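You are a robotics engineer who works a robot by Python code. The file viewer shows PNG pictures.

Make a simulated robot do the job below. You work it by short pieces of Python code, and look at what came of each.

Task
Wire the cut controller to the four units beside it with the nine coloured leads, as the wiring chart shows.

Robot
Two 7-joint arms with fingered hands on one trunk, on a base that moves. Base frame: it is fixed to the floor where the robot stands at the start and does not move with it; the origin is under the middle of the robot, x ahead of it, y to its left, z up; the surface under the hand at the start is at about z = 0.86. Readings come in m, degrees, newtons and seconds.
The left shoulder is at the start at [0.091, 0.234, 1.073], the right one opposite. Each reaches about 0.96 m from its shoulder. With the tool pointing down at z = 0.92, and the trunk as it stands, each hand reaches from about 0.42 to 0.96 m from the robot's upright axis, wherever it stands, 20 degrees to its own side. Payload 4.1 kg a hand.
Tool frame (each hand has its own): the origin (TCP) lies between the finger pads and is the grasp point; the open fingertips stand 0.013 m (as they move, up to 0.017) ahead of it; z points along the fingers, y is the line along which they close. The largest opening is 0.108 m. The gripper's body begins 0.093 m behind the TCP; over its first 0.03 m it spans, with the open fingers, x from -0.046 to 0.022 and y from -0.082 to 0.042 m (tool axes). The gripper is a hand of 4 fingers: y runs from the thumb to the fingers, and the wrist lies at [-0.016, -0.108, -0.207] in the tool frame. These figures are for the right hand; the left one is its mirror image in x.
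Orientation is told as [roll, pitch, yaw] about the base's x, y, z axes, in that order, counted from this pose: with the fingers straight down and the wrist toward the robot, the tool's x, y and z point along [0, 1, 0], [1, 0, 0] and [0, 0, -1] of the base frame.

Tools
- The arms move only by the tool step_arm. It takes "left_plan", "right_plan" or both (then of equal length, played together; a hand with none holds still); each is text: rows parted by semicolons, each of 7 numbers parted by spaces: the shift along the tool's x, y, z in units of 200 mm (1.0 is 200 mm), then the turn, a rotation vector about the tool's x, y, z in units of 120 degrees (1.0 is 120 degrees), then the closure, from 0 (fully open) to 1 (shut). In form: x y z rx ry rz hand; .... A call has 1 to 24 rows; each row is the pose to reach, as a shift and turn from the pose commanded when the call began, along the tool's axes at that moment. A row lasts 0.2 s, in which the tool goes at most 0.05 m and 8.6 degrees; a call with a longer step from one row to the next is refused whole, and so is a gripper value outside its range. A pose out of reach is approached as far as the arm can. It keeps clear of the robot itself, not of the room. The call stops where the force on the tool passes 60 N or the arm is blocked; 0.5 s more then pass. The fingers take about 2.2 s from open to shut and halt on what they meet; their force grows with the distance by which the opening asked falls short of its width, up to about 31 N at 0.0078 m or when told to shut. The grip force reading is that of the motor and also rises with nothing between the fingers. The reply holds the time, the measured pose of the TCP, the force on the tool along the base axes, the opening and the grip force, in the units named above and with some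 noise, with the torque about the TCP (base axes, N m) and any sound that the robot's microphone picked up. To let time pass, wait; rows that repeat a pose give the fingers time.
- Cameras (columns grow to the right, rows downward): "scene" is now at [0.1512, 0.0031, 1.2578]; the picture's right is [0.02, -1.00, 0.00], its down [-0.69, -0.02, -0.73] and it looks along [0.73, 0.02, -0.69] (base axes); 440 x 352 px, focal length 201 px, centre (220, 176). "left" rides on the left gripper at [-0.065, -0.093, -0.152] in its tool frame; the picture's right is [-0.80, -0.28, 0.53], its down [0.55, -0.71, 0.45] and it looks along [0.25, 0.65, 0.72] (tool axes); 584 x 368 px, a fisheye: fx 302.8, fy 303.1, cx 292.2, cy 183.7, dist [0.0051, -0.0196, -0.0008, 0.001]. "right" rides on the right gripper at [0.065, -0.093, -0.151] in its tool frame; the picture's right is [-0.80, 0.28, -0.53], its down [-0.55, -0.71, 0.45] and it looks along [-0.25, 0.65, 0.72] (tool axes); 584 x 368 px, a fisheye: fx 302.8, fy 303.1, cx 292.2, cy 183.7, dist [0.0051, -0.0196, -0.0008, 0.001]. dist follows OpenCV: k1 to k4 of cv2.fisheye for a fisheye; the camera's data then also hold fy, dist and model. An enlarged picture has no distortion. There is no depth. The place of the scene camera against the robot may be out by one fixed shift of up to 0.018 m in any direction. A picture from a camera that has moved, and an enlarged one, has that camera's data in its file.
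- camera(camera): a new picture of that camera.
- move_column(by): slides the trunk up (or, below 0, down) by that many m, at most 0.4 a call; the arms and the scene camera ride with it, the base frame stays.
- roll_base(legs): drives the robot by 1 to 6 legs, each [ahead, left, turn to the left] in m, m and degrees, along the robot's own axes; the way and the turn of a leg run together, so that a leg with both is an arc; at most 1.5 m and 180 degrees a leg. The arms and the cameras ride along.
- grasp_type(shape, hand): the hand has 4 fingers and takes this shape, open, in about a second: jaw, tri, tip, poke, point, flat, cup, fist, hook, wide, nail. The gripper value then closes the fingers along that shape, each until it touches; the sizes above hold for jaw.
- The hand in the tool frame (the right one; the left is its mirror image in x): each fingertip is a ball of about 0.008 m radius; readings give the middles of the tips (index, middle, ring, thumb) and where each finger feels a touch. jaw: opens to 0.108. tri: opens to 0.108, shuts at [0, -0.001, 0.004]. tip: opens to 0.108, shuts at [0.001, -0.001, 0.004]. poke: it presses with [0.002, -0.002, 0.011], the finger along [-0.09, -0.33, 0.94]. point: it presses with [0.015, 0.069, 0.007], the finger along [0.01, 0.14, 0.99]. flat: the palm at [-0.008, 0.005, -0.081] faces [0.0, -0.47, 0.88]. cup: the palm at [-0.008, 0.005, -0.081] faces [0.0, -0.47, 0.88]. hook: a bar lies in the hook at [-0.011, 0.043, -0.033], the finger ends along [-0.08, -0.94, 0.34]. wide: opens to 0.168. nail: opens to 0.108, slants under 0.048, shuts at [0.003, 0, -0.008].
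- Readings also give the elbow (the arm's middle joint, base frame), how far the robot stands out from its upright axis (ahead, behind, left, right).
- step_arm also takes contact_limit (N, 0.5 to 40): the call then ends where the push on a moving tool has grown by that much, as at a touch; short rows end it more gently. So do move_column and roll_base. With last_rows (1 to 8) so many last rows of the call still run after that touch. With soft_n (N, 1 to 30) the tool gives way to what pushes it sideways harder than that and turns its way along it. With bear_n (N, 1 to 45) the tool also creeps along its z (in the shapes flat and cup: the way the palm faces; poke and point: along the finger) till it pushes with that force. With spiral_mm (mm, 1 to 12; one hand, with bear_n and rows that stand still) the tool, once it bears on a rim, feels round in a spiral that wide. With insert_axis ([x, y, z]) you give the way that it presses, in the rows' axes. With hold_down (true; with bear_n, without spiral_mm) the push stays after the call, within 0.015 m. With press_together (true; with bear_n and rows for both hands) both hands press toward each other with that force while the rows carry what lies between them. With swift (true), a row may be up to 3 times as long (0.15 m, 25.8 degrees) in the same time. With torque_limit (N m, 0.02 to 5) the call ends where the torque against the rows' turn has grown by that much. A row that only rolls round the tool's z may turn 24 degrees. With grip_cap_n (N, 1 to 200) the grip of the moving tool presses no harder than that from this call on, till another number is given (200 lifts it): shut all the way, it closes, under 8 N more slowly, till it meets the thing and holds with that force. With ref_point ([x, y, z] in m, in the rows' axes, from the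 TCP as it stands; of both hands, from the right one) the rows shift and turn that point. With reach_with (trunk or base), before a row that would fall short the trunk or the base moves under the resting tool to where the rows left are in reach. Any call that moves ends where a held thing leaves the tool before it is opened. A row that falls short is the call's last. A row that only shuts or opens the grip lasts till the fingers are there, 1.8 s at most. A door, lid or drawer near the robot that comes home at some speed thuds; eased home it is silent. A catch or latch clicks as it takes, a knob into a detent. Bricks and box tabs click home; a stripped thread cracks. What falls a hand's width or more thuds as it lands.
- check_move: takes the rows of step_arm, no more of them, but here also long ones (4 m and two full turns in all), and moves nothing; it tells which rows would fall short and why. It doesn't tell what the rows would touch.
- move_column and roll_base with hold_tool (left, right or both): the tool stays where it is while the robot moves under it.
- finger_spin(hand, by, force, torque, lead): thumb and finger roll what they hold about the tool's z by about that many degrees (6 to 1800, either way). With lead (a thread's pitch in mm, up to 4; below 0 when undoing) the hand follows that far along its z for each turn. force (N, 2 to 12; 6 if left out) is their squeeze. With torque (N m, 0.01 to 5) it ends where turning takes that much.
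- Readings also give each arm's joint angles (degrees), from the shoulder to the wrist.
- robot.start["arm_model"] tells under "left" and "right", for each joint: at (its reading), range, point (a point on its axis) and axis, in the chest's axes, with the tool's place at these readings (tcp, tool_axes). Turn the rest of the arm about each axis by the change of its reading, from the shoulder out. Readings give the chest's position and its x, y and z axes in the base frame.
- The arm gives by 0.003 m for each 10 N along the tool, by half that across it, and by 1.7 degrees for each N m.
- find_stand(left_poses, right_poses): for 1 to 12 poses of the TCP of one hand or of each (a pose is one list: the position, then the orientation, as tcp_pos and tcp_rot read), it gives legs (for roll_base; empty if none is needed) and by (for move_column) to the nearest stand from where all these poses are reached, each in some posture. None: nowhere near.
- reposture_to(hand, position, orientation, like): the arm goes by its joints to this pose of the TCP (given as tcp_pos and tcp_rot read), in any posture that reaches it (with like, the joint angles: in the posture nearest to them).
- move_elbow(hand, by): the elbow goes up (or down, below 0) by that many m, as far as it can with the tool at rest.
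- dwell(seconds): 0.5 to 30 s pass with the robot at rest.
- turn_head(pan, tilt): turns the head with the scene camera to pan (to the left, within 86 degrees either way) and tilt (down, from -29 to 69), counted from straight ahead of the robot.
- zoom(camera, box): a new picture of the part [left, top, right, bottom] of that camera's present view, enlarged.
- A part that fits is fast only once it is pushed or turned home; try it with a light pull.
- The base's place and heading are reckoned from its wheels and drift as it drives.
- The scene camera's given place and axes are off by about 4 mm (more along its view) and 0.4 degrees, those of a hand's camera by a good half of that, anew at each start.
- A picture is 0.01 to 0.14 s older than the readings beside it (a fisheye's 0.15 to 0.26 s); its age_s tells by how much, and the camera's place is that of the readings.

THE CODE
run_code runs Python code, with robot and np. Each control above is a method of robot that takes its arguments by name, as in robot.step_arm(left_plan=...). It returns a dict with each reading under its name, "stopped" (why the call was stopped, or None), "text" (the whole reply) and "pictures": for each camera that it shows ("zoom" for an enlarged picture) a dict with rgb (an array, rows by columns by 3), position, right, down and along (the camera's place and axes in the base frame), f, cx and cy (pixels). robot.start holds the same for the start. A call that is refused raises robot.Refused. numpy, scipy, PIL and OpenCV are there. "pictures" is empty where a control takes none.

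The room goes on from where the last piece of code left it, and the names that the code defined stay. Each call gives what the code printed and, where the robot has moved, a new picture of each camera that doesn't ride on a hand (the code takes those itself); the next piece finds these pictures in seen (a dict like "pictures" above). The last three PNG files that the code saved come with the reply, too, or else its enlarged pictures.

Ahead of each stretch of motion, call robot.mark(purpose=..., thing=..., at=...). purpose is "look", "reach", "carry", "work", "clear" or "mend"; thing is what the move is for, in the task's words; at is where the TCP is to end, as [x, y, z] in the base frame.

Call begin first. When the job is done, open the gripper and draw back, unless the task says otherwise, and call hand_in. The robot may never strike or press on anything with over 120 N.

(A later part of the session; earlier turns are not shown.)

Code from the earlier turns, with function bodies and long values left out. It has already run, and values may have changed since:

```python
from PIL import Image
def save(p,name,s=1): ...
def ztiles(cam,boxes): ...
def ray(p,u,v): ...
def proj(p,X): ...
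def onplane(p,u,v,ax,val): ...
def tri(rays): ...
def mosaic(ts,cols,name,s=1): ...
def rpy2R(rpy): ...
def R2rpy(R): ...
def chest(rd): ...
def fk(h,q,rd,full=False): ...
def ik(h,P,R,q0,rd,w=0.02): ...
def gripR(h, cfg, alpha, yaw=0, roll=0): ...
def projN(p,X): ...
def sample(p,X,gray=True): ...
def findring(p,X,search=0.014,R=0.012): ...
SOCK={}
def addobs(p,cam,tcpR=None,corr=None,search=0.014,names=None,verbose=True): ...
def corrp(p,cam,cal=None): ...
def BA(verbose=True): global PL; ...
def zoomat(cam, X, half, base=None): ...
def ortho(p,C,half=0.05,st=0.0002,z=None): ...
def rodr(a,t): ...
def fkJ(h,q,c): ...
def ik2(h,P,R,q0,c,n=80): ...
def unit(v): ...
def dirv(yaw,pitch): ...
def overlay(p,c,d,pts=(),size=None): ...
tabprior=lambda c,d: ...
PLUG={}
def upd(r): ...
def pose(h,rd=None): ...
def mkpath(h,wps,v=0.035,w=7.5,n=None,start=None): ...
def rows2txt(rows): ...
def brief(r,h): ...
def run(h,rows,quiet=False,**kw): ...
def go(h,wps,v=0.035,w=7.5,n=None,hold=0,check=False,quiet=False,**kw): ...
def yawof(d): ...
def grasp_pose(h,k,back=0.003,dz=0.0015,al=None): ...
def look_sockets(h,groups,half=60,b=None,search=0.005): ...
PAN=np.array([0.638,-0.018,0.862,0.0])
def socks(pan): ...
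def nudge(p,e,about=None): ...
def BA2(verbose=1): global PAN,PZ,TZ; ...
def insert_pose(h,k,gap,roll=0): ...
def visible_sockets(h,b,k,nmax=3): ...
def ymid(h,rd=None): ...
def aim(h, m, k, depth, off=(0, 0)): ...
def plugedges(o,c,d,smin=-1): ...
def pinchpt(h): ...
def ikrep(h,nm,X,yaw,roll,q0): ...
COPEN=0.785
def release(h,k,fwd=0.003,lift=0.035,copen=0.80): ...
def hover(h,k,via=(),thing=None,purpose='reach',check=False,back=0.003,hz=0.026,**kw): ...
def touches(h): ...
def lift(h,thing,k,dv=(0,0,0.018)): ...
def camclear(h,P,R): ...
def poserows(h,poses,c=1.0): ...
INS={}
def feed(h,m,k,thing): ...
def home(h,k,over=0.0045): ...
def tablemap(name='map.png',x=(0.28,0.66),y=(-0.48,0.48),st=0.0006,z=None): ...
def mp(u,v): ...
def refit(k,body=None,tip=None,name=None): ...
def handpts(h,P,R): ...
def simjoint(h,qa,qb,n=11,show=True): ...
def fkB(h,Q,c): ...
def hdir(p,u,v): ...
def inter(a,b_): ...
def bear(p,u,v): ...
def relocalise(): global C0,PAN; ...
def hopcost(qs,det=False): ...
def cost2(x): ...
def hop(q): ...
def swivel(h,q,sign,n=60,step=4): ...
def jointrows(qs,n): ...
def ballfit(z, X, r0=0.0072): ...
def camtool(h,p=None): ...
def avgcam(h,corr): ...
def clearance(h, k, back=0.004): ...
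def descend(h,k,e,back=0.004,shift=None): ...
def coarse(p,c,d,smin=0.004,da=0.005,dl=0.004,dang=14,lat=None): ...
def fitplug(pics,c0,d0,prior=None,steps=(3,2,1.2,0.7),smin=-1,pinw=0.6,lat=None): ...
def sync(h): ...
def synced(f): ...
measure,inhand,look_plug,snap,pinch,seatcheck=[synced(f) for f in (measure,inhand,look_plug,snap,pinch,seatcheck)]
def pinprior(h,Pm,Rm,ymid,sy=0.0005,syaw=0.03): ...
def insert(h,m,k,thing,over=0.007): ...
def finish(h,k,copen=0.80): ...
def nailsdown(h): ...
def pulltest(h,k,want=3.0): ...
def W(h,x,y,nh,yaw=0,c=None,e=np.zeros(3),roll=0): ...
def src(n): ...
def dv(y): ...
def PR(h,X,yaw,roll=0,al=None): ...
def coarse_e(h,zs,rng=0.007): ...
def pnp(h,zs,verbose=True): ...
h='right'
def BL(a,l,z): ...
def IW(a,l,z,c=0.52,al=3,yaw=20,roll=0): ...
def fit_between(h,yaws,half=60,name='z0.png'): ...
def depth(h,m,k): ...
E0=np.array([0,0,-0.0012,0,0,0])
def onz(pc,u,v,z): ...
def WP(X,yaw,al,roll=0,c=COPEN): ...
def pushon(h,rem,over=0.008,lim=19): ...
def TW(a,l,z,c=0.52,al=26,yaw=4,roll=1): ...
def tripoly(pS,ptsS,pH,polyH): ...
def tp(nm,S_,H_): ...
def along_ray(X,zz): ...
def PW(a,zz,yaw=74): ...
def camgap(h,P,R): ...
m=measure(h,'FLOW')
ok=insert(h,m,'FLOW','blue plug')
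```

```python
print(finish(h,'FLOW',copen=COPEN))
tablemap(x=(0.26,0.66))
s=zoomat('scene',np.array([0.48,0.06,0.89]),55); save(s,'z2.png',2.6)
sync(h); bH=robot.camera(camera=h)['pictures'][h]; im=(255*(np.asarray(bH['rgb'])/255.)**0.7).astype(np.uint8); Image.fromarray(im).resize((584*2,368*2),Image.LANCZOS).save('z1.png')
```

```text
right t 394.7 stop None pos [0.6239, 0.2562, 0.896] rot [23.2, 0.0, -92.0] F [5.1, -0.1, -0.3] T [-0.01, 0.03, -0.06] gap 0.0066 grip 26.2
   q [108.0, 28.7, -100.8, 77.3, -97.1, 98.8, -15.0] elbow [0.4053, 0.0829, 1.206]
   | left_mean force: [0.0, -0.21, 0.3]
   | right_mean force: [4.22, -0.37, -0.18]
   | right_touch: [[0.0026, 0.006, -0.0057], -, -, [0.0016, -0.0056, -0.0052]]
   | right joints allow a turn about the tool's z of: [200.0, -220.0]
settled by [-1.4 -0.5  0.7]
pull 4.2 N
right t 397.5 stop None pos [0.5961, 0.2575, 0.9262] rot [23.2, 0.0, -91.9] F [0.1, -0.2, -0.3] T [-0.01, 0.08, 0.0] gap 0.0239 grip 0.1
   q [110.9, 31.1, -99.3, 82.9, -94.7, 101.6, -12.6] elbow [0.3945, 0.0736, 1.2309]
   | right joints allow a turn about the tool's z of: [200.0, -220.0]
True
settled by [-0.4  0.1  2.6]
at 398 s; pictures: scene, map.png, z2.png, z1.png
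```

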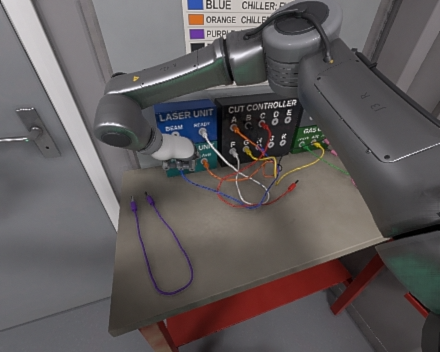

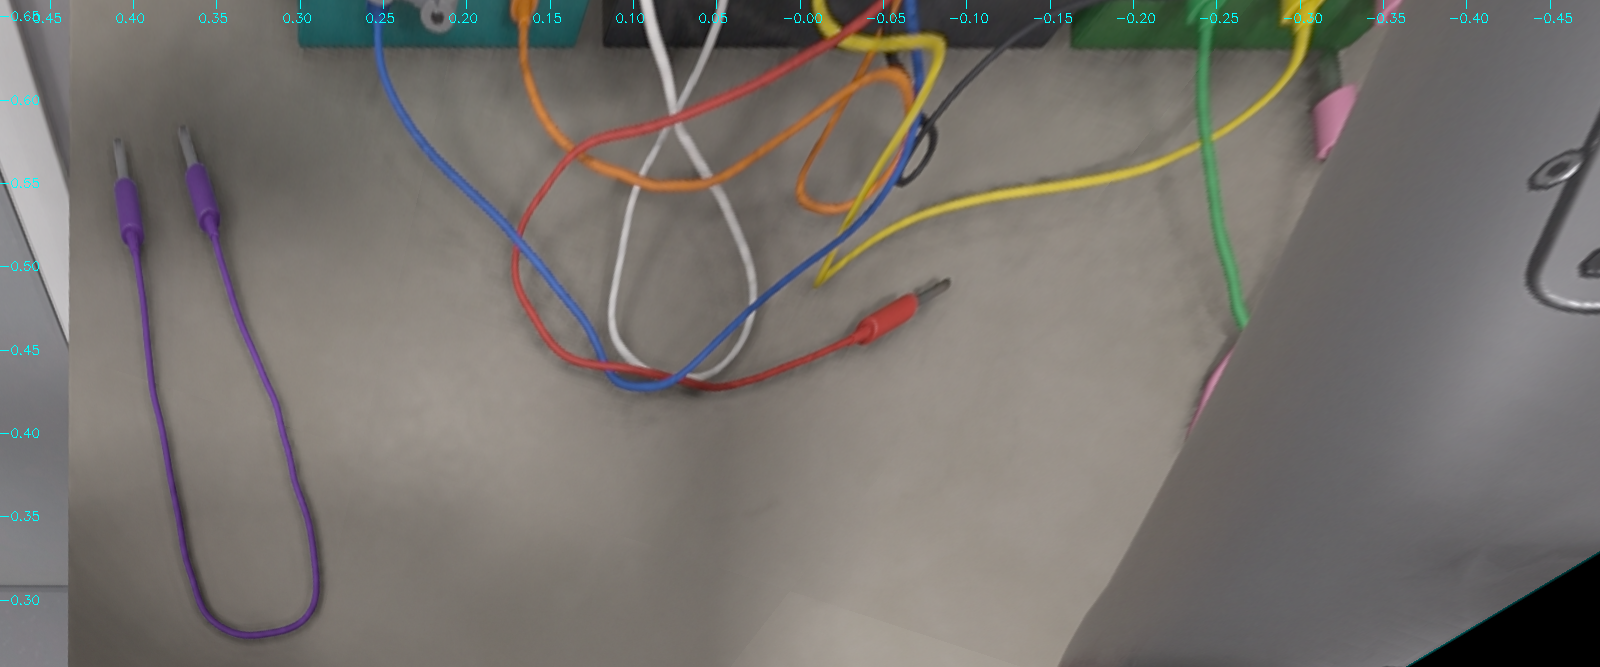

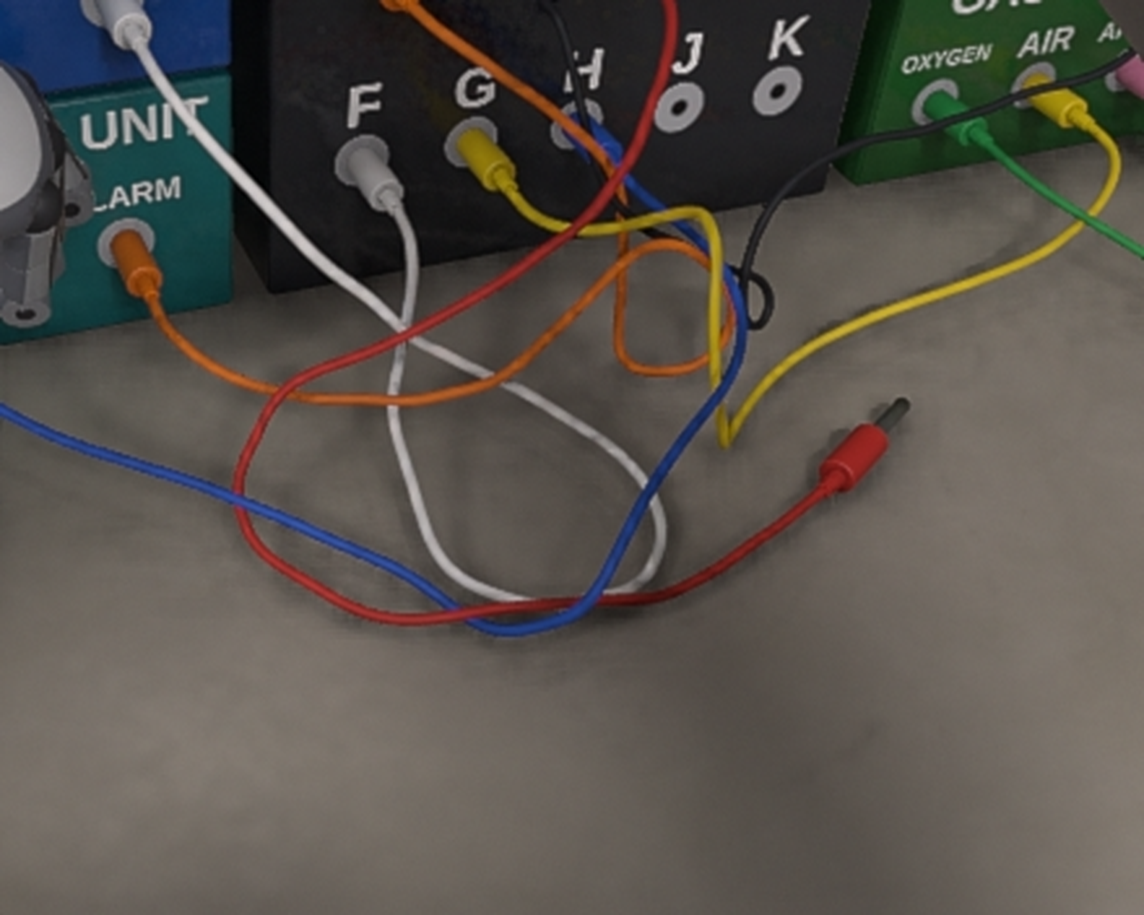

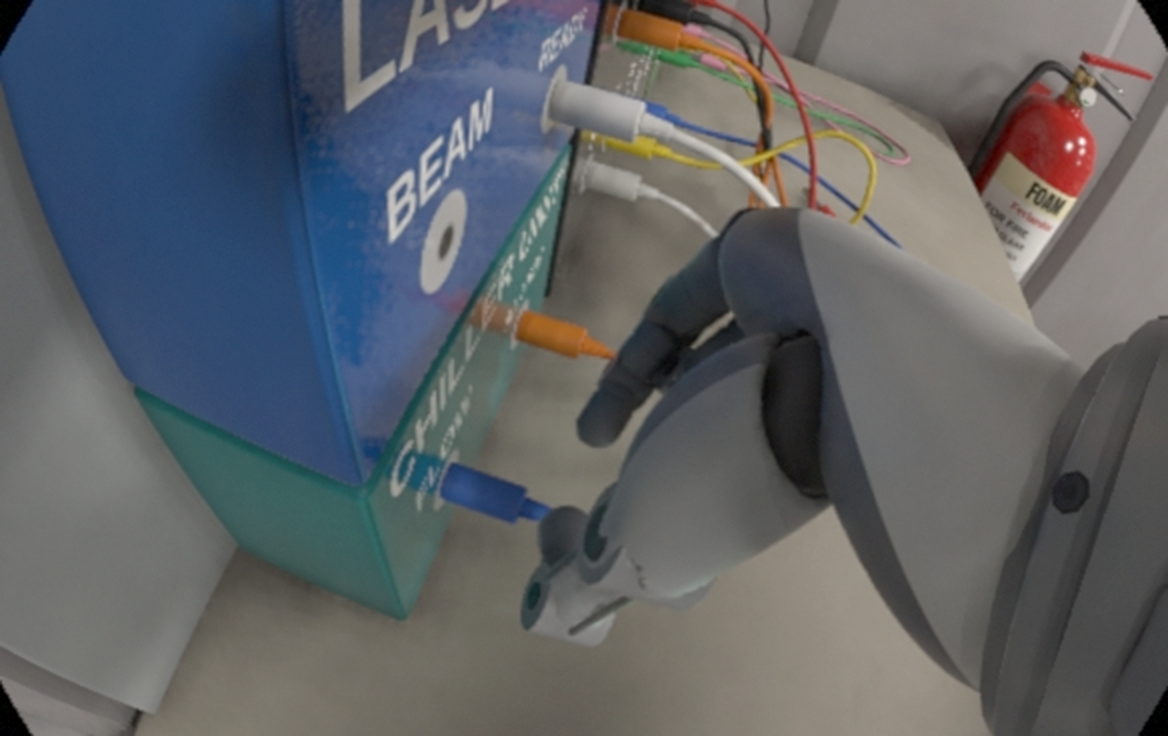

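```python
AL=20; sync(h)
ims=[refit('redN',(887,318),(949,283))]; mosaic(ims,1,'z2.png',1.6)
c,d=PLUG['redN']; nl=np.cross([0,0,1],d); yw=yawof(d); Xg=c-0.005*d
via=[WP([0.53,0.235,0.975],-8,22),WP([0.435,0.08,1.0],-35,20),WP(Xg-0.03*nl+[0,0,0.085],yw,20),WP(Xg-0.012*nl+[0,0,0.04],yw,20),WP(Xg+[0,0,0.026],yw,20)]
rows=go(h,via,v=0.03,hold=2,check=True); assert len(rows)<=24
robot.mark(purpose='reach',thing='red plug',at=grasp_pose(h,'redN',back=0.005,dz=0.002)[0].tolist())
r=go(h,via,v=0.03,hold=2)
e,b=look_plug(h,'redN',name='z0.png',usepnp=False); save(b,'z1.png',1.8)
```

```text
redN [ 0.4685 -0.0506  0.8681] -55.8 31 shift [  96.4 -170.2    0. ]
21 rows: every row is in reach
right fingertips at the last pose, as now bent (base frame): [[0.448, -0.059, 0.894], [0.454, -0.025, 0.931], [0.445, -0.007, 0.933], [0.48, -0.035, 0.894]]
right t 401.8 stop None pos [0.4646, -0.0495, 0.8855] rot [19.9, -0.3, -146.0] F [-0.7, 0.2, -0.6] T [0.02, -0.01, 0.01] gap 0.0239 grip 0.1
   q [113.4, 62.5, -126.5, 98.9, -74.6, 97.0, 14.8] elbow [0.3096, -0.1189, 1.2546]
   | left_mean force: [-0.55, 0.2, 0.06]
   | right_mean force: [0.28, 0.76, -0.36]
   | right joints allow a turn about the tool's z of: [170.0, -170.0]
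settled by [ 0.5 -1.9  2.2]
redN moved mm [ 1.8 -4.3  0. ] yaw -55.8 -> -60.5 n 47
at 402 s; pictures: scene, z2.png, z0.png, z1.png
```

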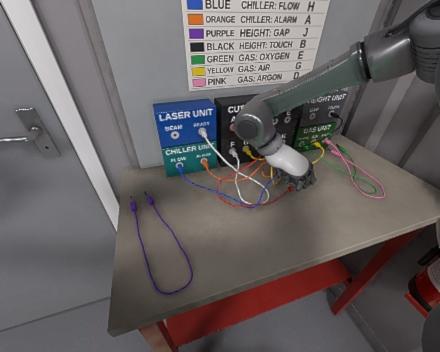

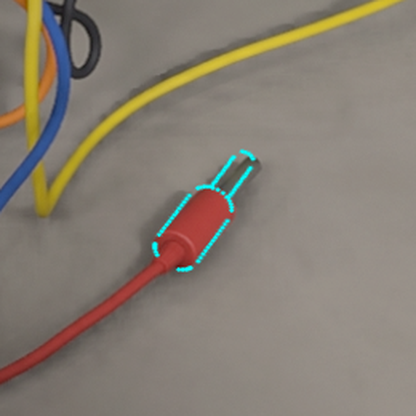

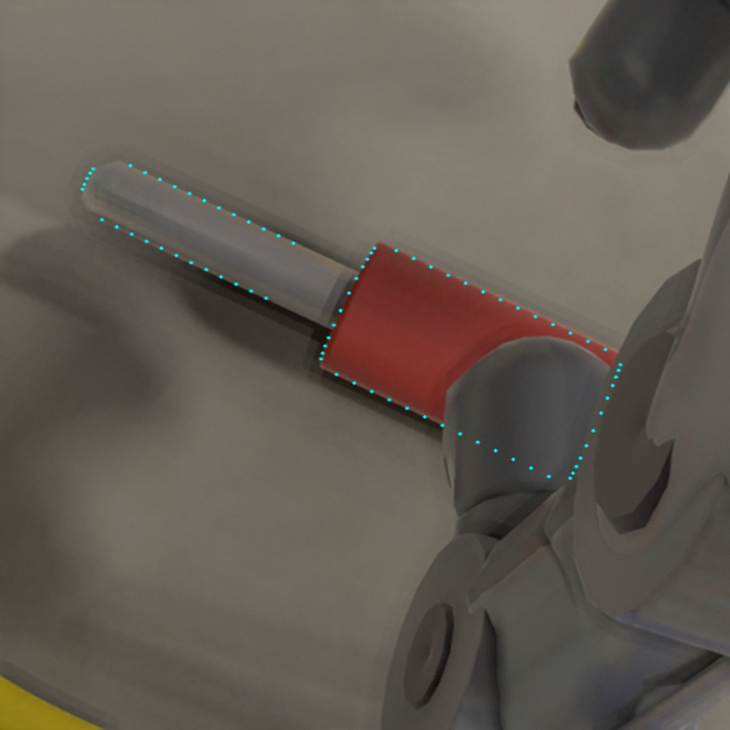

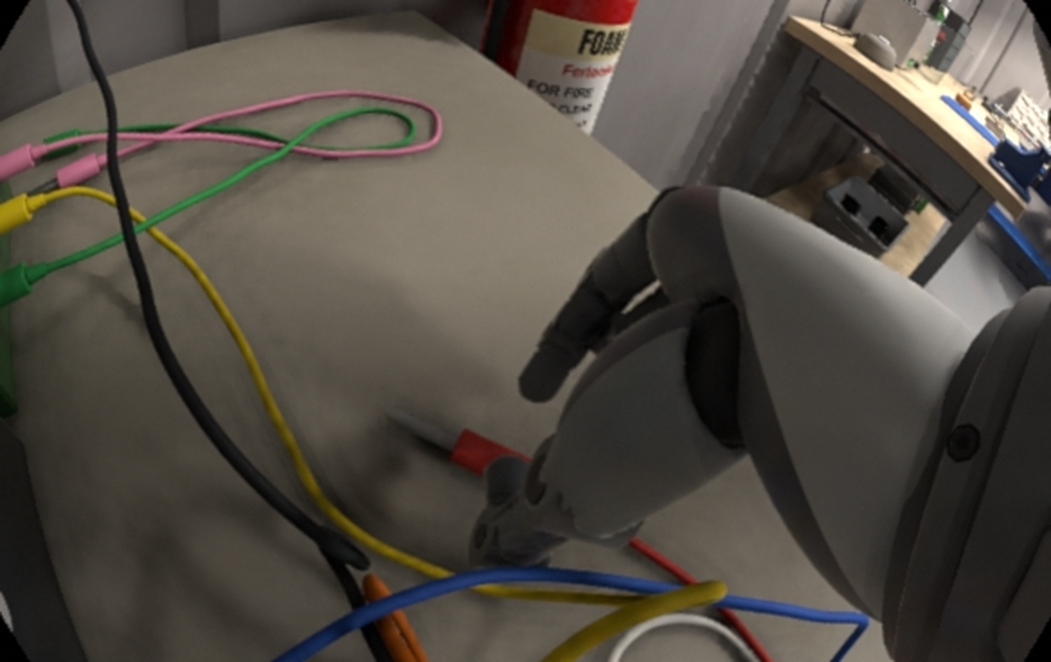

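```python
r=descend(h,'redN',E0,back=0.0055,shift=0.0); print(nailsdown(h))
if nailsdown(h):
    r=pinch(h); lift(h,'red plug','BEAM',dv=(-0.006,-0.002,0.02))
else: snap(h,'z0.png')
s=zoomat('scene',np.array([0.46,0.04,0.89]),50); save(s,'z2.png',2.4)
```

```text
shift 0.0 mm
xy error [-0.1 -2.   0. ]
right t 404.3 stop None pos [0.4674, -0.0509, 0.8607] rot [20.2, 0.1, -150.5] F [0.6, -0.7, 3.7] T [0.03, 0.01, 0.01] gap 0.0241 grip 0.0
   q [110.0, 61.2, -126.5, 96.4, -73.4, 95.3, 17.9] elbow [0.3235, -0.1149, 1.2389]
   | left_mean force: [0.06, 0.19, 0.06]
   | right_mean force: [0.02, -0.3, 0.88]
   | right_touch: [[-0.0035, 0.0157, 0.0001], -, -, [-0.0041, -0.014, -0.0008]]
   | right joints allow a turn about the tool's z of: [160.0, -170.0]
True
settled by [ 0.8 -1.1  2.2]
before pinch: centre ahead 3.7 mm, lateral -0.6, yaw diff -0.1, n 39
right t 406.0 stop None pos [0.4661, -0.0491, 0.8588] rot [20.1, 0.0, -150.5] F [0.7, 0.1, 2.5] T [0.0, -0.01, 0.01] gap 0.01 grip 4.4
   q [110.0, 61.2, -126.5, 96.5, -73.4, 95.3, 18.1] elbow [0.3235, -0.1149, 1.2389]
   | left_mean force: [0.12, 0.08, -0.11]
   | right_mean force: [-0.63, -0.36, 2.71]
   | right_touch: [[0.0015, 0.0067, -0.0056], -, -, [-0.0004, -0.0068, -0.007]]
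   | right joints allow a turn about the tool's z of: [160.0, -170.0]
right t 407.7 stop None pos [0.4598, -0.0532, 0.8805] rot [20.1, 0.0, -150.5] F [0.2, 0.4, -0.7] T [0.01, 0.01, 0.01] gap 0.0091 grip 11.8
   q [112.0, 63.0, -126.2, 98.0, -73.1, 97.2, 17.9] elbow [0.3075, -0.1239, 1.243]
   | right_touch: [[0.0034, 0.0074, -0.0074], -, -, [0.0006, -0.0066, -0.0069]]
   | right joints allow a turn about the tool's z of: [160.0, -170.0]
settled by [1. 0. 1.]
held: ahead of pinch 4.5, below 3.7 mm, alpha 20.7, yaw 0.1, n 46 tips [ 0.0031  0.0121 -0.0083] [ 0.0023 -0.0125 -0.01  ]
at 408 s; pictures: scene, z1.png, z0.png, z2.png
```

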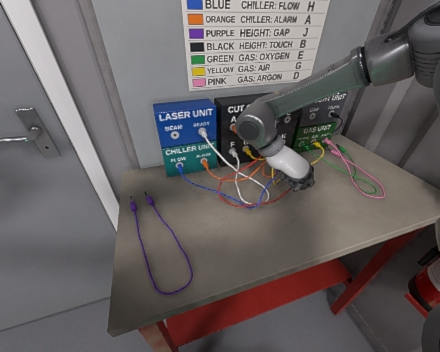

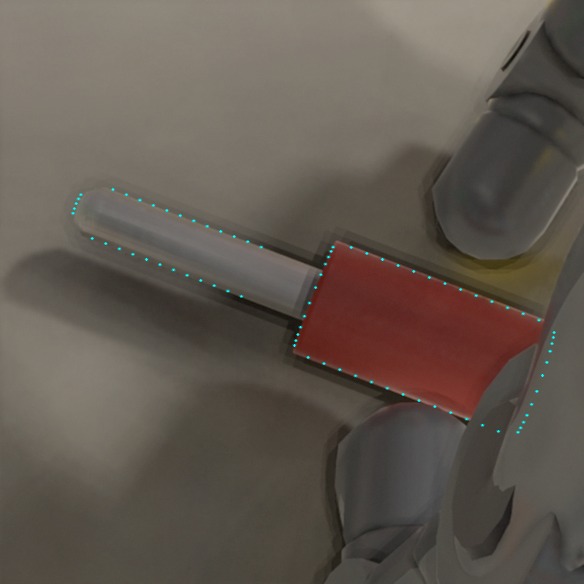

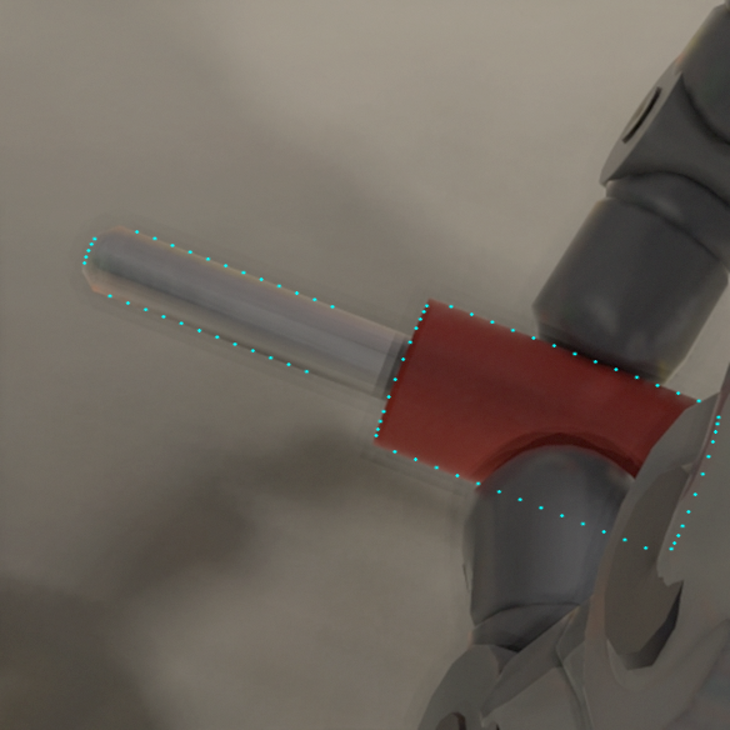

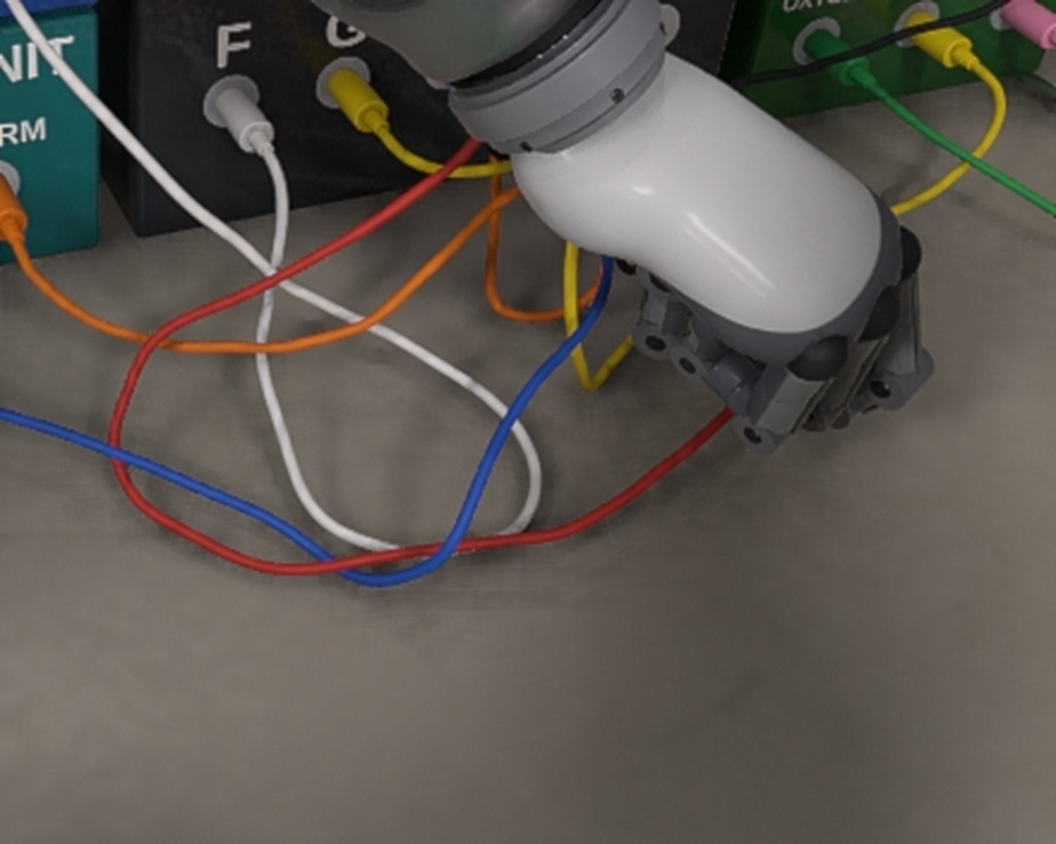

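```python
PLUG.pop('redN',None); sync(h)
wp=[PR(h,[0.435,-0.06,0.945],-50),PR(h,[0.44,0.03,1.0],-25),PR(h,[0.48,0.15,1.005],-3),PR(h,[0.515,0.215,1.004],5)]
rows=go(h,wp,v=0.022,hold=3,check=True); assert len(rows)<=24
r=go(h,wp,v=0.022,hold=3)
inhand(h,'z0.png')
s=zoomat('scene',np.array([0.50,0.11,0.93]),55); save(s,'z2.png',2.6)
```

```text
22 rows: every row is in reach
right fingertips at the last pose, as now bent (base frame): [[0.518, 0.203, 1.003], [0.487, 0.215, 1.051], [0.467, 0.215, 1.053], [0.515, 0.227, 1.004]]
right t 412.3 stop None pos [0.5169, 0.2159, 0.9959] rot [19.6, 0.2, -84.8] F [0.1, -0.3, -1.0] T [0.0, 0.02, -0.03] gap 0.0091 grip 12.4
   q [126.1, 42.6, -107.6, 101.6, -83.3, 95.0, -15.8] elbow [0.3326, 0.0249, 1.3246]
   | left_mean force: [-0.05, -0.13, 0.15]
   | right_mean force: [0.06, -0.21, 0.0]
   | right_touch: [[0.0019, 0.0068, -0.0072], -, -, [0.001, -0.0069, -0.007]]
   | right joints allow a turn about the tool's z of: [210.0, -130.0]
settled by [ 1.2 -0.9 -0. ]
held: ahead of pinch 4.3, below 3.4 mm, alpha 19.7, yaw -0.5, n 49 tips [ 0.0035  0.0112 -0.0073] [ 0.0019 -0.0132 -0.0094]
at 412 s; pictures: scene, z0.png, z2.png
```

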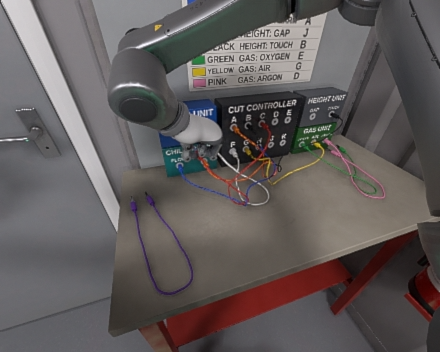

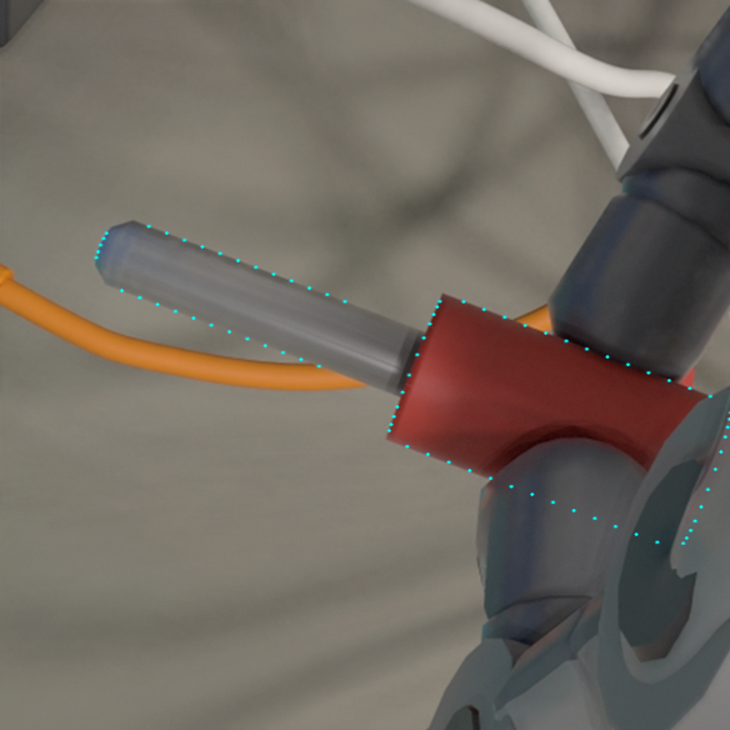

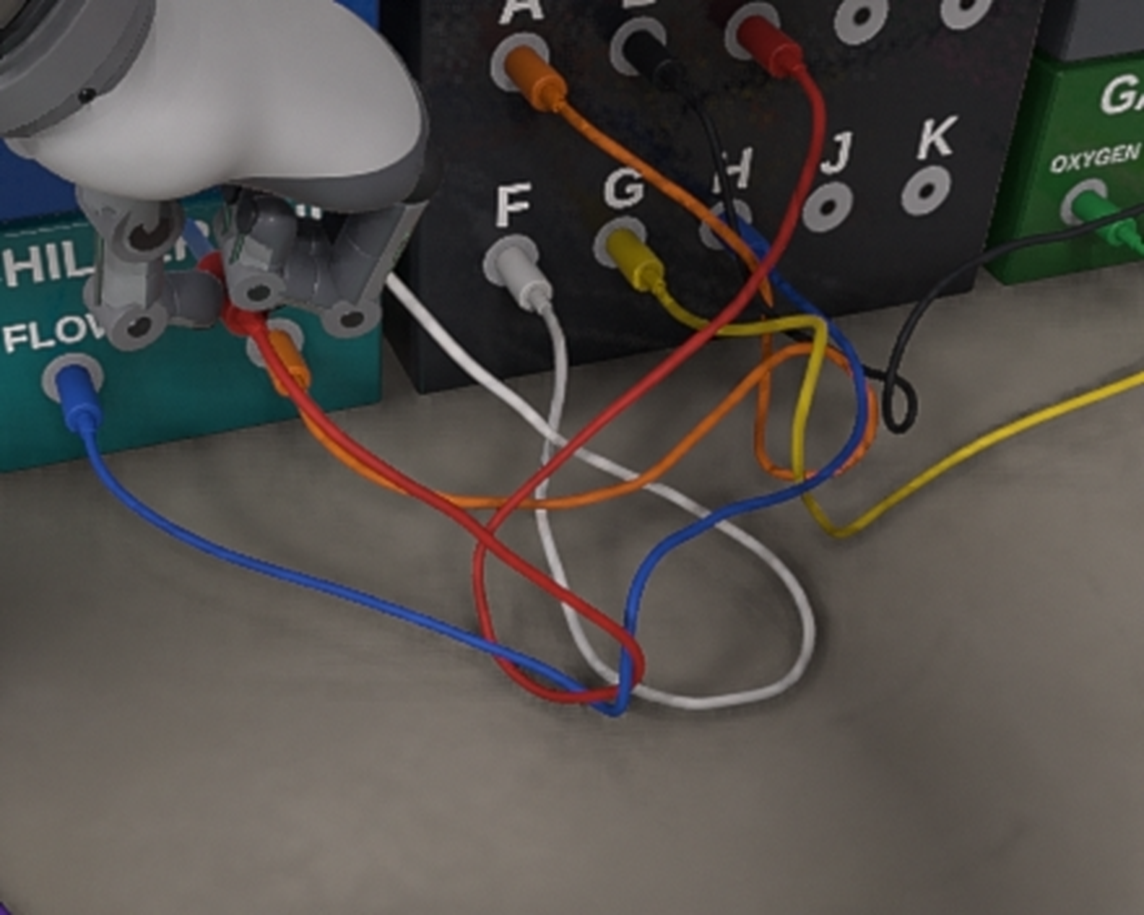

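```python
P,R=insert_pose(h,'BEAM',0.007,roll=0)
r=go(h,[(P+[-0.025,-0.004,0],R,1.0),(P,R,1.0)],v=0.015,hold=3)
m=measure(h,'BEAM'); camclear(h,*aim(h,m,'BEAM',0.03))
s=zoomat('scene',np.array([0.52,0.11,0.94]),55); save(s,'z2.png',2.4)
```

```text
right t 415.0 stop None pos [0.5837, 0.2577, 0.9998] rot [19.8, 0.4, -90.9] F [0.2, -0.7, 0.7] T [0.04, -0.04, 0.03] gap 0.009 grip 11.6
   q [123.7, 32.8, -108.6, 81.6, -81.1, 97.4, -21.3] elbow [0.3581, 0.0805, 1.3022]
   | left_mean force: [0.32, 0.12, -0.09]
   | right_mean force: [0.26, -0.31, -0.05]
   | right_touch: [[0.0021, 0.007, -0.0056], -, -, [0.0013, -0.0066, -0.0072]]
   | right joints allow a turn about the tool's z of: [220.0, -130.0]
settled by [-0.1 -1.7  2. ]
coarse [-1. -0. -3.]
pnp [('BEAM', 72), ('D', 64), ('E', 63), ('GAP', 54), ('D', 65), ('E', 61), ('GAP', 47)] [-2.51  1.01 -1.49  2.45  0.28  3.73] res 1.2
tool (array([ 0.0055, -0.0004, -0.0036]), array([ 0.9526, -0.0218,  0.3036])) n 46 | tip-socket mm [-10.03   0.89   1.1 ] yaw,pitch 0.69 2.14
camera housing: gap to panel -18.4 mm, lowest z 1.156, optical centre gap -3.4
at 419 s; pictures: scene, z0.png, z2.png
```

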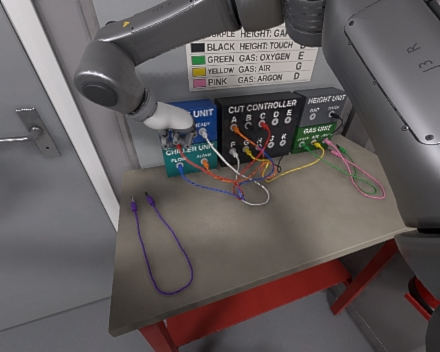

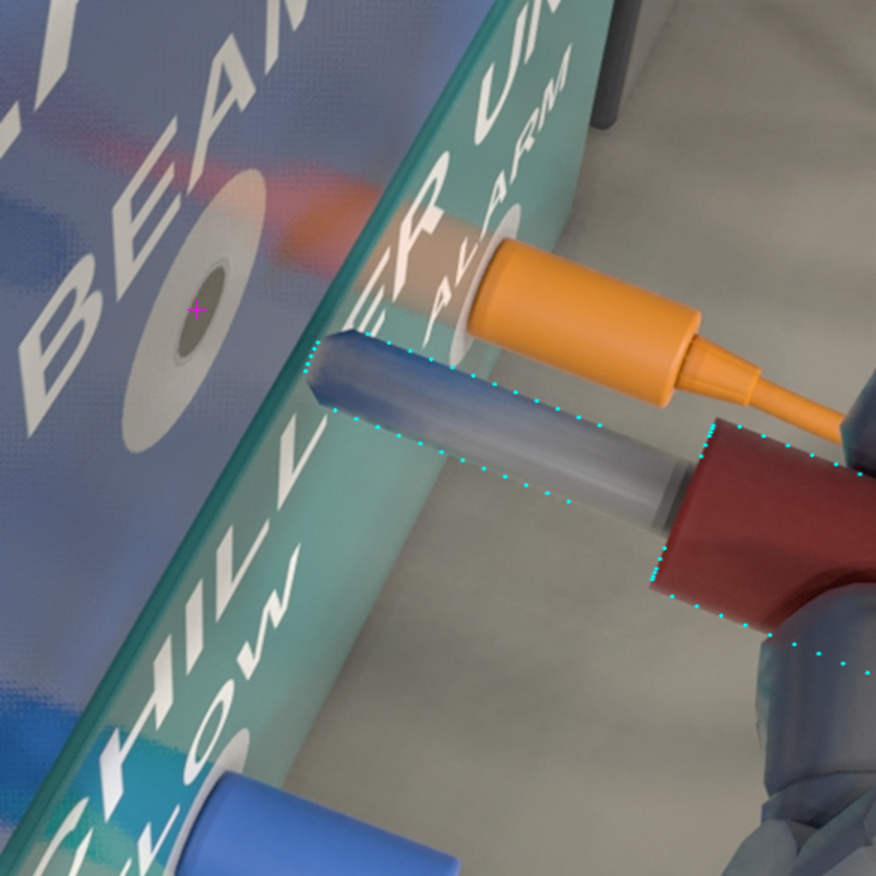

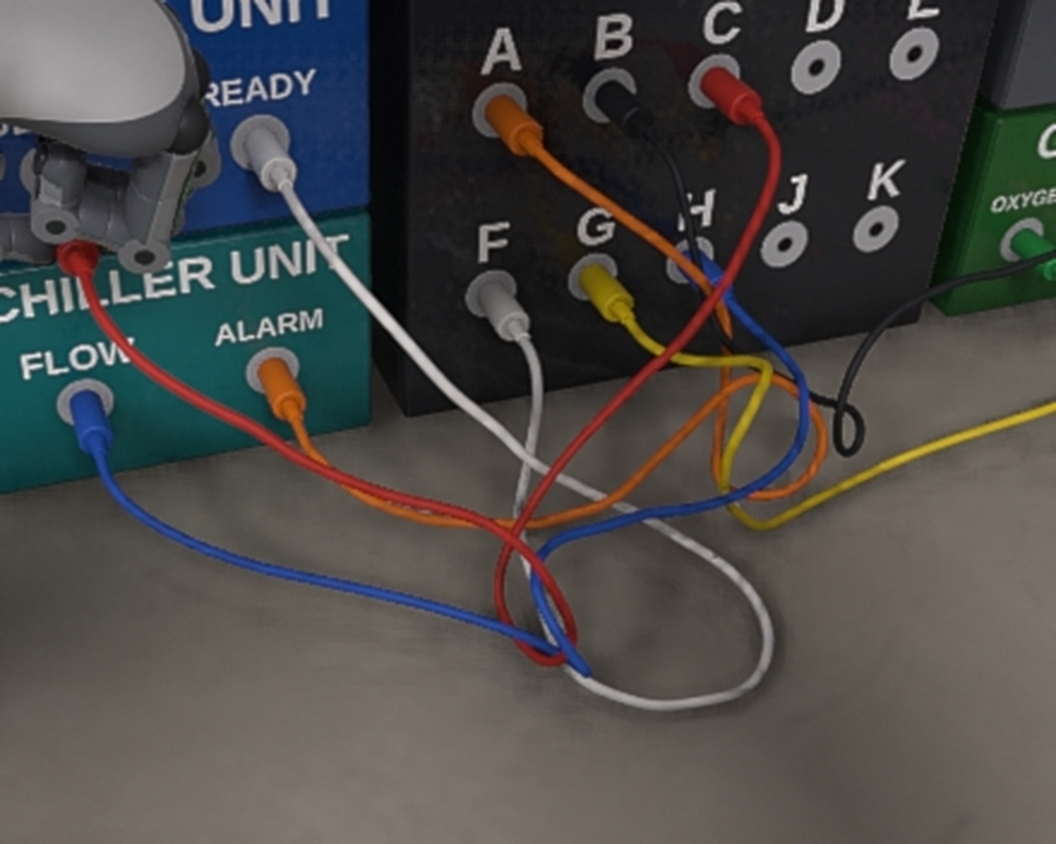

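```python
def insert(h,m,k,thing,over=0.007):
    ok=feed(h,m,k,thing)
    if not ok and INS[h]['dep']<0.008:
        snap(h,'z0.png'); print('FEED NOT CLEAN'); return False
    if ok: INS[h]['dep']=0.012
    r=home(h,k,over); snap(h,'z0.png')
    return 'snap' in r['text']
ok=insert(h,m,'BEAM','red plug'); print(ok); depth(h,m,'BEAM')
s=zoomat('scene',np.array([0.54,0.12,0.95]),55); save(s,'z2.png',2.2)
```

```text
right t 421.0 stop None pos [0.6039, 0.2564, 1.0] rot [17.7, -0.2, -91.3] F [-2.3, 0.0, -0.8] T [0.0, -0.02, -0.02] gap 0.0083 grip 18.5
   q [122.3, 31.2, -108.9, 75.0, -80.8, 98.5, -26.8] elbow [0.363, 0.0894, 1.2943]
   | right_touch: [[0.0023, 0.0069, -0.0061], -, -, [0.0015, -0.0056, -0.0078]]
   | right joints allow a turn about the tool's z of: [220.0, -130.0]
depth by readings 10.5 mm
lean 0.0 cam gap 50.0
right t 423.7 stop stopped in row 11 (right hand): the force on the tool changed by as much as was asked; the commanded pose now lies on the row's line, as far along as the tool got pos [0.6244, 0.2586, 1.0004] rot [17.8, -0.1, -91.3] F [-6.8, -0.4, 0.1] T [0.01, -0.05, -0.02] gap 0.0068 grip 25.9
   q [121.2, 29.8, -109.1, 70.3, -81.6, 98.4, -29.8] elbow [0.3696, 0.0976, 1.2847]
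   | left_mean force: [-0.19, -0.5, -0.2]
   | right_mean force: [-17.23, -1.05, -1.94]
   | right_touch: [[0.0011, 0.0072, -0.0069], -, -, [0.0012, -0.0052, -0.0061]]
   | right joints allow a turn about the tool's z of: [220.0, -130.0]
   | heard: snap
   | stopped in row 11 (right hand): the force on the tool changed by as much as was asked; the commanded pose now lies on the row's line, as far along as the tool got
settled by [-0.1 -2.5  1.7]
True
depth est [30.9  0.4 -0.3]
at 424 s; pictures: scene, z0.png, z2.png
```

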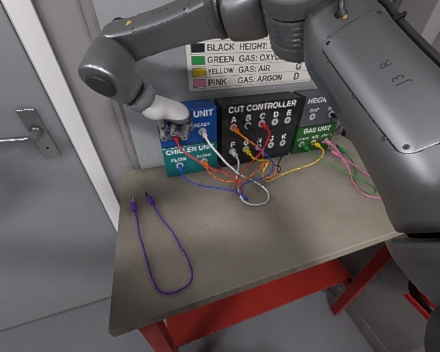

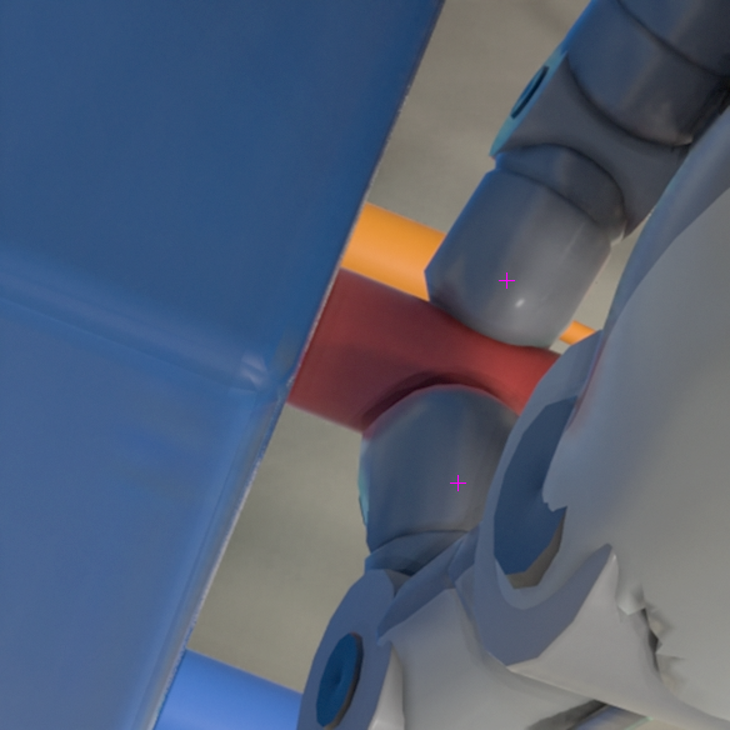

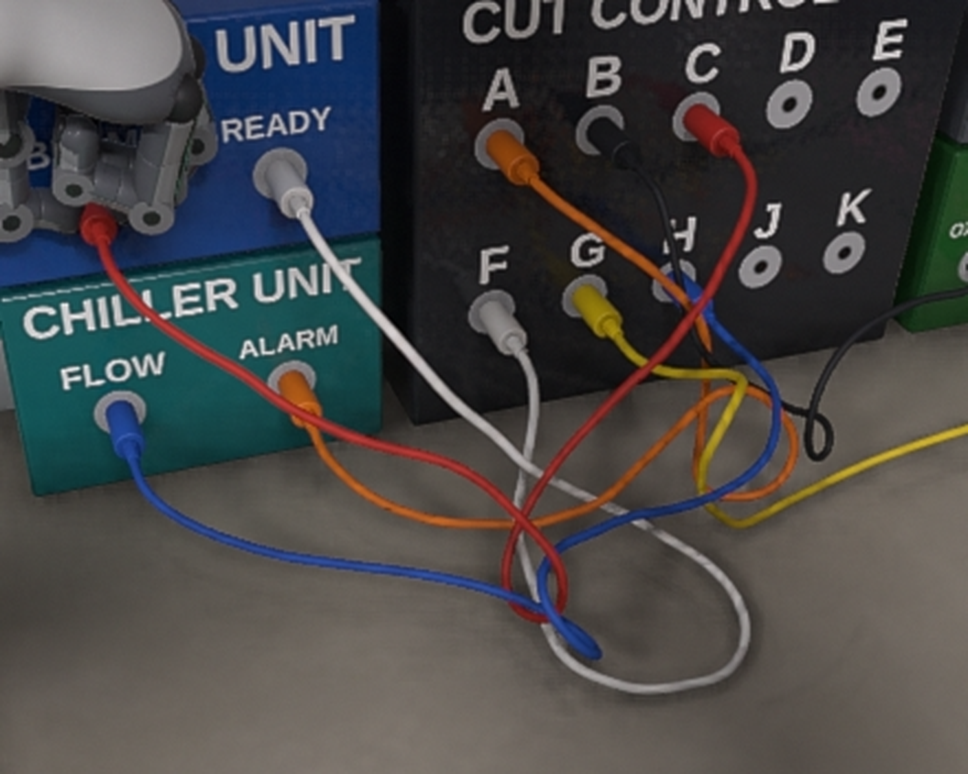

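```python
print(finish(h,'BEAM',copen=COPEN))
AL=27; sync(h)
ims=[refit('purpleL'),refit('purpleR',(203,195),(184,128))]; mosaic(ims,2,'z0.png',1.5)
b=robot.camera(camera=h)['pictures'][h]; save(zoomat(h,SOCK['BEAM']-[0.01,0.02,0.02],70,b),'z2.png',1.3)
via=[WP([0.555,0.33,1.02],4,22)]
rows=hover(h,'purpleL',via=via,back=0.005,check=True)
P,R=grasp_pose(h,'purpleL',back=0.005,dz=0.0); go(h,via+[(P+[0,0.01,0],R,COPEN)],check=True); print(clearance(h,'purpleL',0.005))
```

```text
right t 425.4 stop None pos [0.6225, 0.2579, 1.0013] rot [17.8, -0.1, -91.3] F [5.7, -0.1, 1.5] T [0.01, 0.04, -0.01] gap 0.0069 grip 26.1
   q [121.4, 30.2, -109.0, 71.1, -81.6, 98.4, -29.4] elbow [0.3679, 0.0991, 1.2875]
   | left_mean force: [0.12, -0.07, -0.17]
   | right_mean force: [6.05, 0.11, 0.92]
   | right_touch: [[0.0002, 0.0065, -0.005], -, -, [0.0007, -0.0057, -0.0059]]
   | right joints allow a turn about the tool's z of: [220.0, -130.0]
settled by [ 2.  -1.2  1.6]
pull 6.0 N
right t 428.3 stop None pos [0.5986, 0.2572, 1.0334] rot [17.8, -0.1, -91.3] F [-0.2, 0.3, -0.7] T [0.03, -0.02, 0.01] gap 0.0244 grip 0.0
   q [124.6, 32.4, -107.6, 74.6, -80.0, 101.1, -28.6] elbow [0.3539, 0.0864, 1.3107]
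   | right joints allow a turn about the tool's z of: [220.0, -140.0]
True
settled by [ 0.6 -0.   1.7]
purpleL [0.5321 0.4028 0.8681] 8.8 74 shift [ 0.1 -0.1  0. ]
purpleR [0.5407 0.3584 0.8681] 16.6 79 shift [-0.5 -3.5  0. ]
11 rows: every row is in reach
right fingertips at the last pose, as now bent (base frame): [[0.53, 0.381, 0.894], [0.496, 0.4, 0.928], [0.476, 0.4, 0.929], [0.521, 0.42, 0.895]]
10 rows: every row is in reach
right fingertips at the last pose, as now bent (base frame): [[0.53, 0.391, 0.866], [0.496, 0.41, 0.9], [0.476, 0.41, 0.901], [0.521, 0.43, 0.867]]
0.004320488352953143
at 428 s; pictures: scene, z1.png, z0.png, z2.png
```

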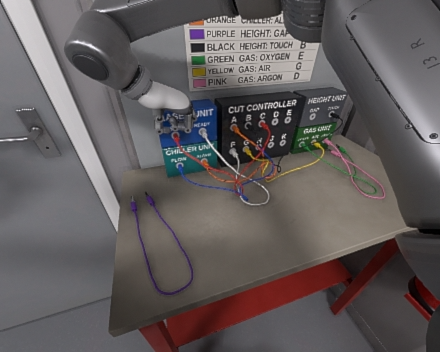

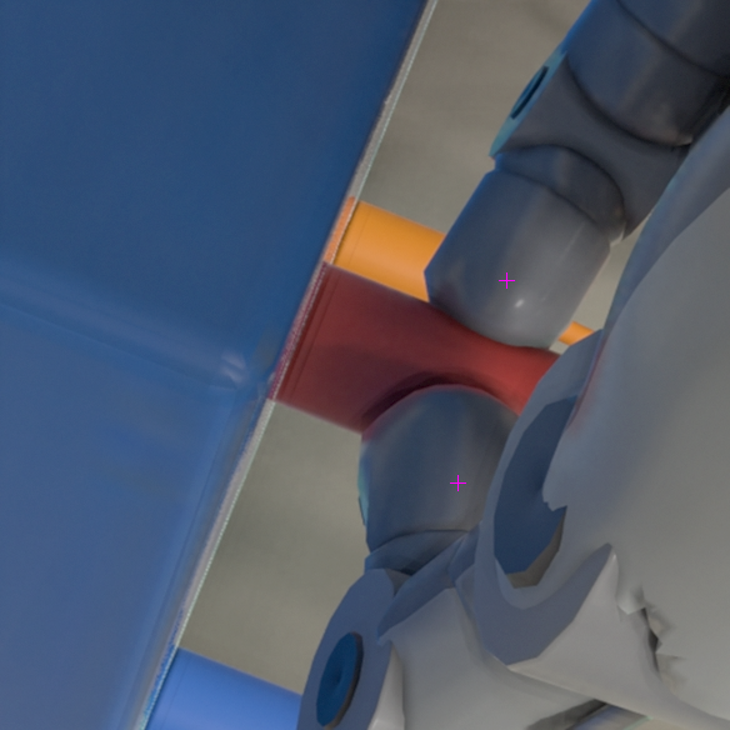

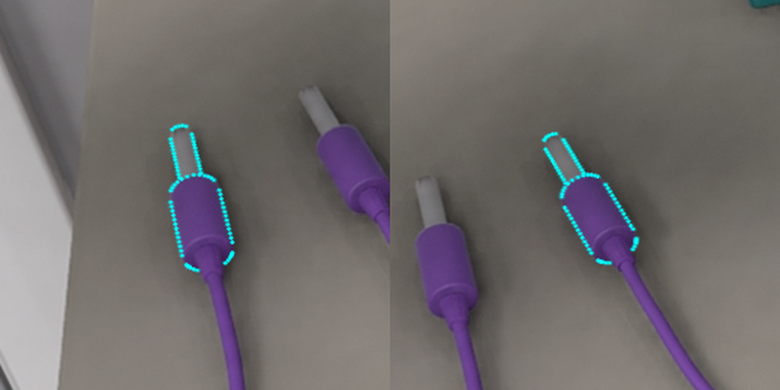

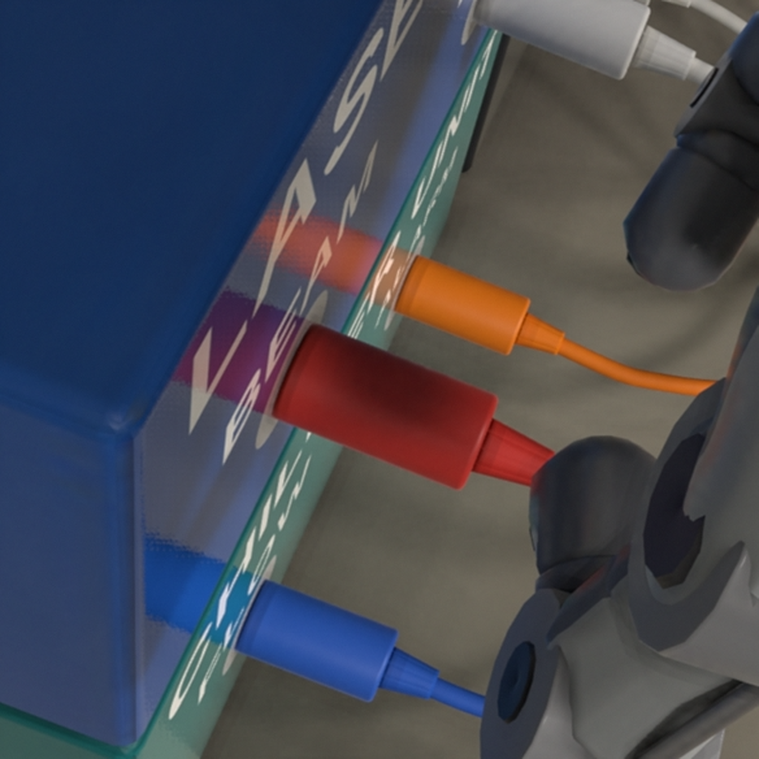

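```python
via=[WP([0.56,0.315,1.035],3,21),WP([0.53,0.39,0.98],8,26)]
r=hover(h,'purpleL',via=via,thing='purple plug',back=0.005)
e,b=look_plug(h,'purpleL',name='z0.png',usepnp=False); save(b,'z1.png',1.5)
```

```text
right t 430.6 stop None pos [0.5272, 0.4021, 0.8857] rot [26.6, -0.1, -81.3] F [0.0, 0.5, -0.9] T [-0.01, -0.02, 0.01] gap 0.0244 grip 0.0
   q [120.5, 11.7, -107.1, 82.2, -86.3, 90.9, -3.1] elbow [0.3702, 0.2142, 1.2462]
   | left_mean force: [-0.17, 0.17, -0.18]
   | right_mean force: [0.58, 0.16, -0.57]
   | right joints allow a turn about the tool's z of: [180.0, -230.0]
settled by [ 0.8 -1.3  1.4]
purpleL moved mm [ 1.8 -0.2  0. ] yaw 8.8 -> 7.8 n 41
at 431 s; pictures: scene, z0.png, z1.png
```

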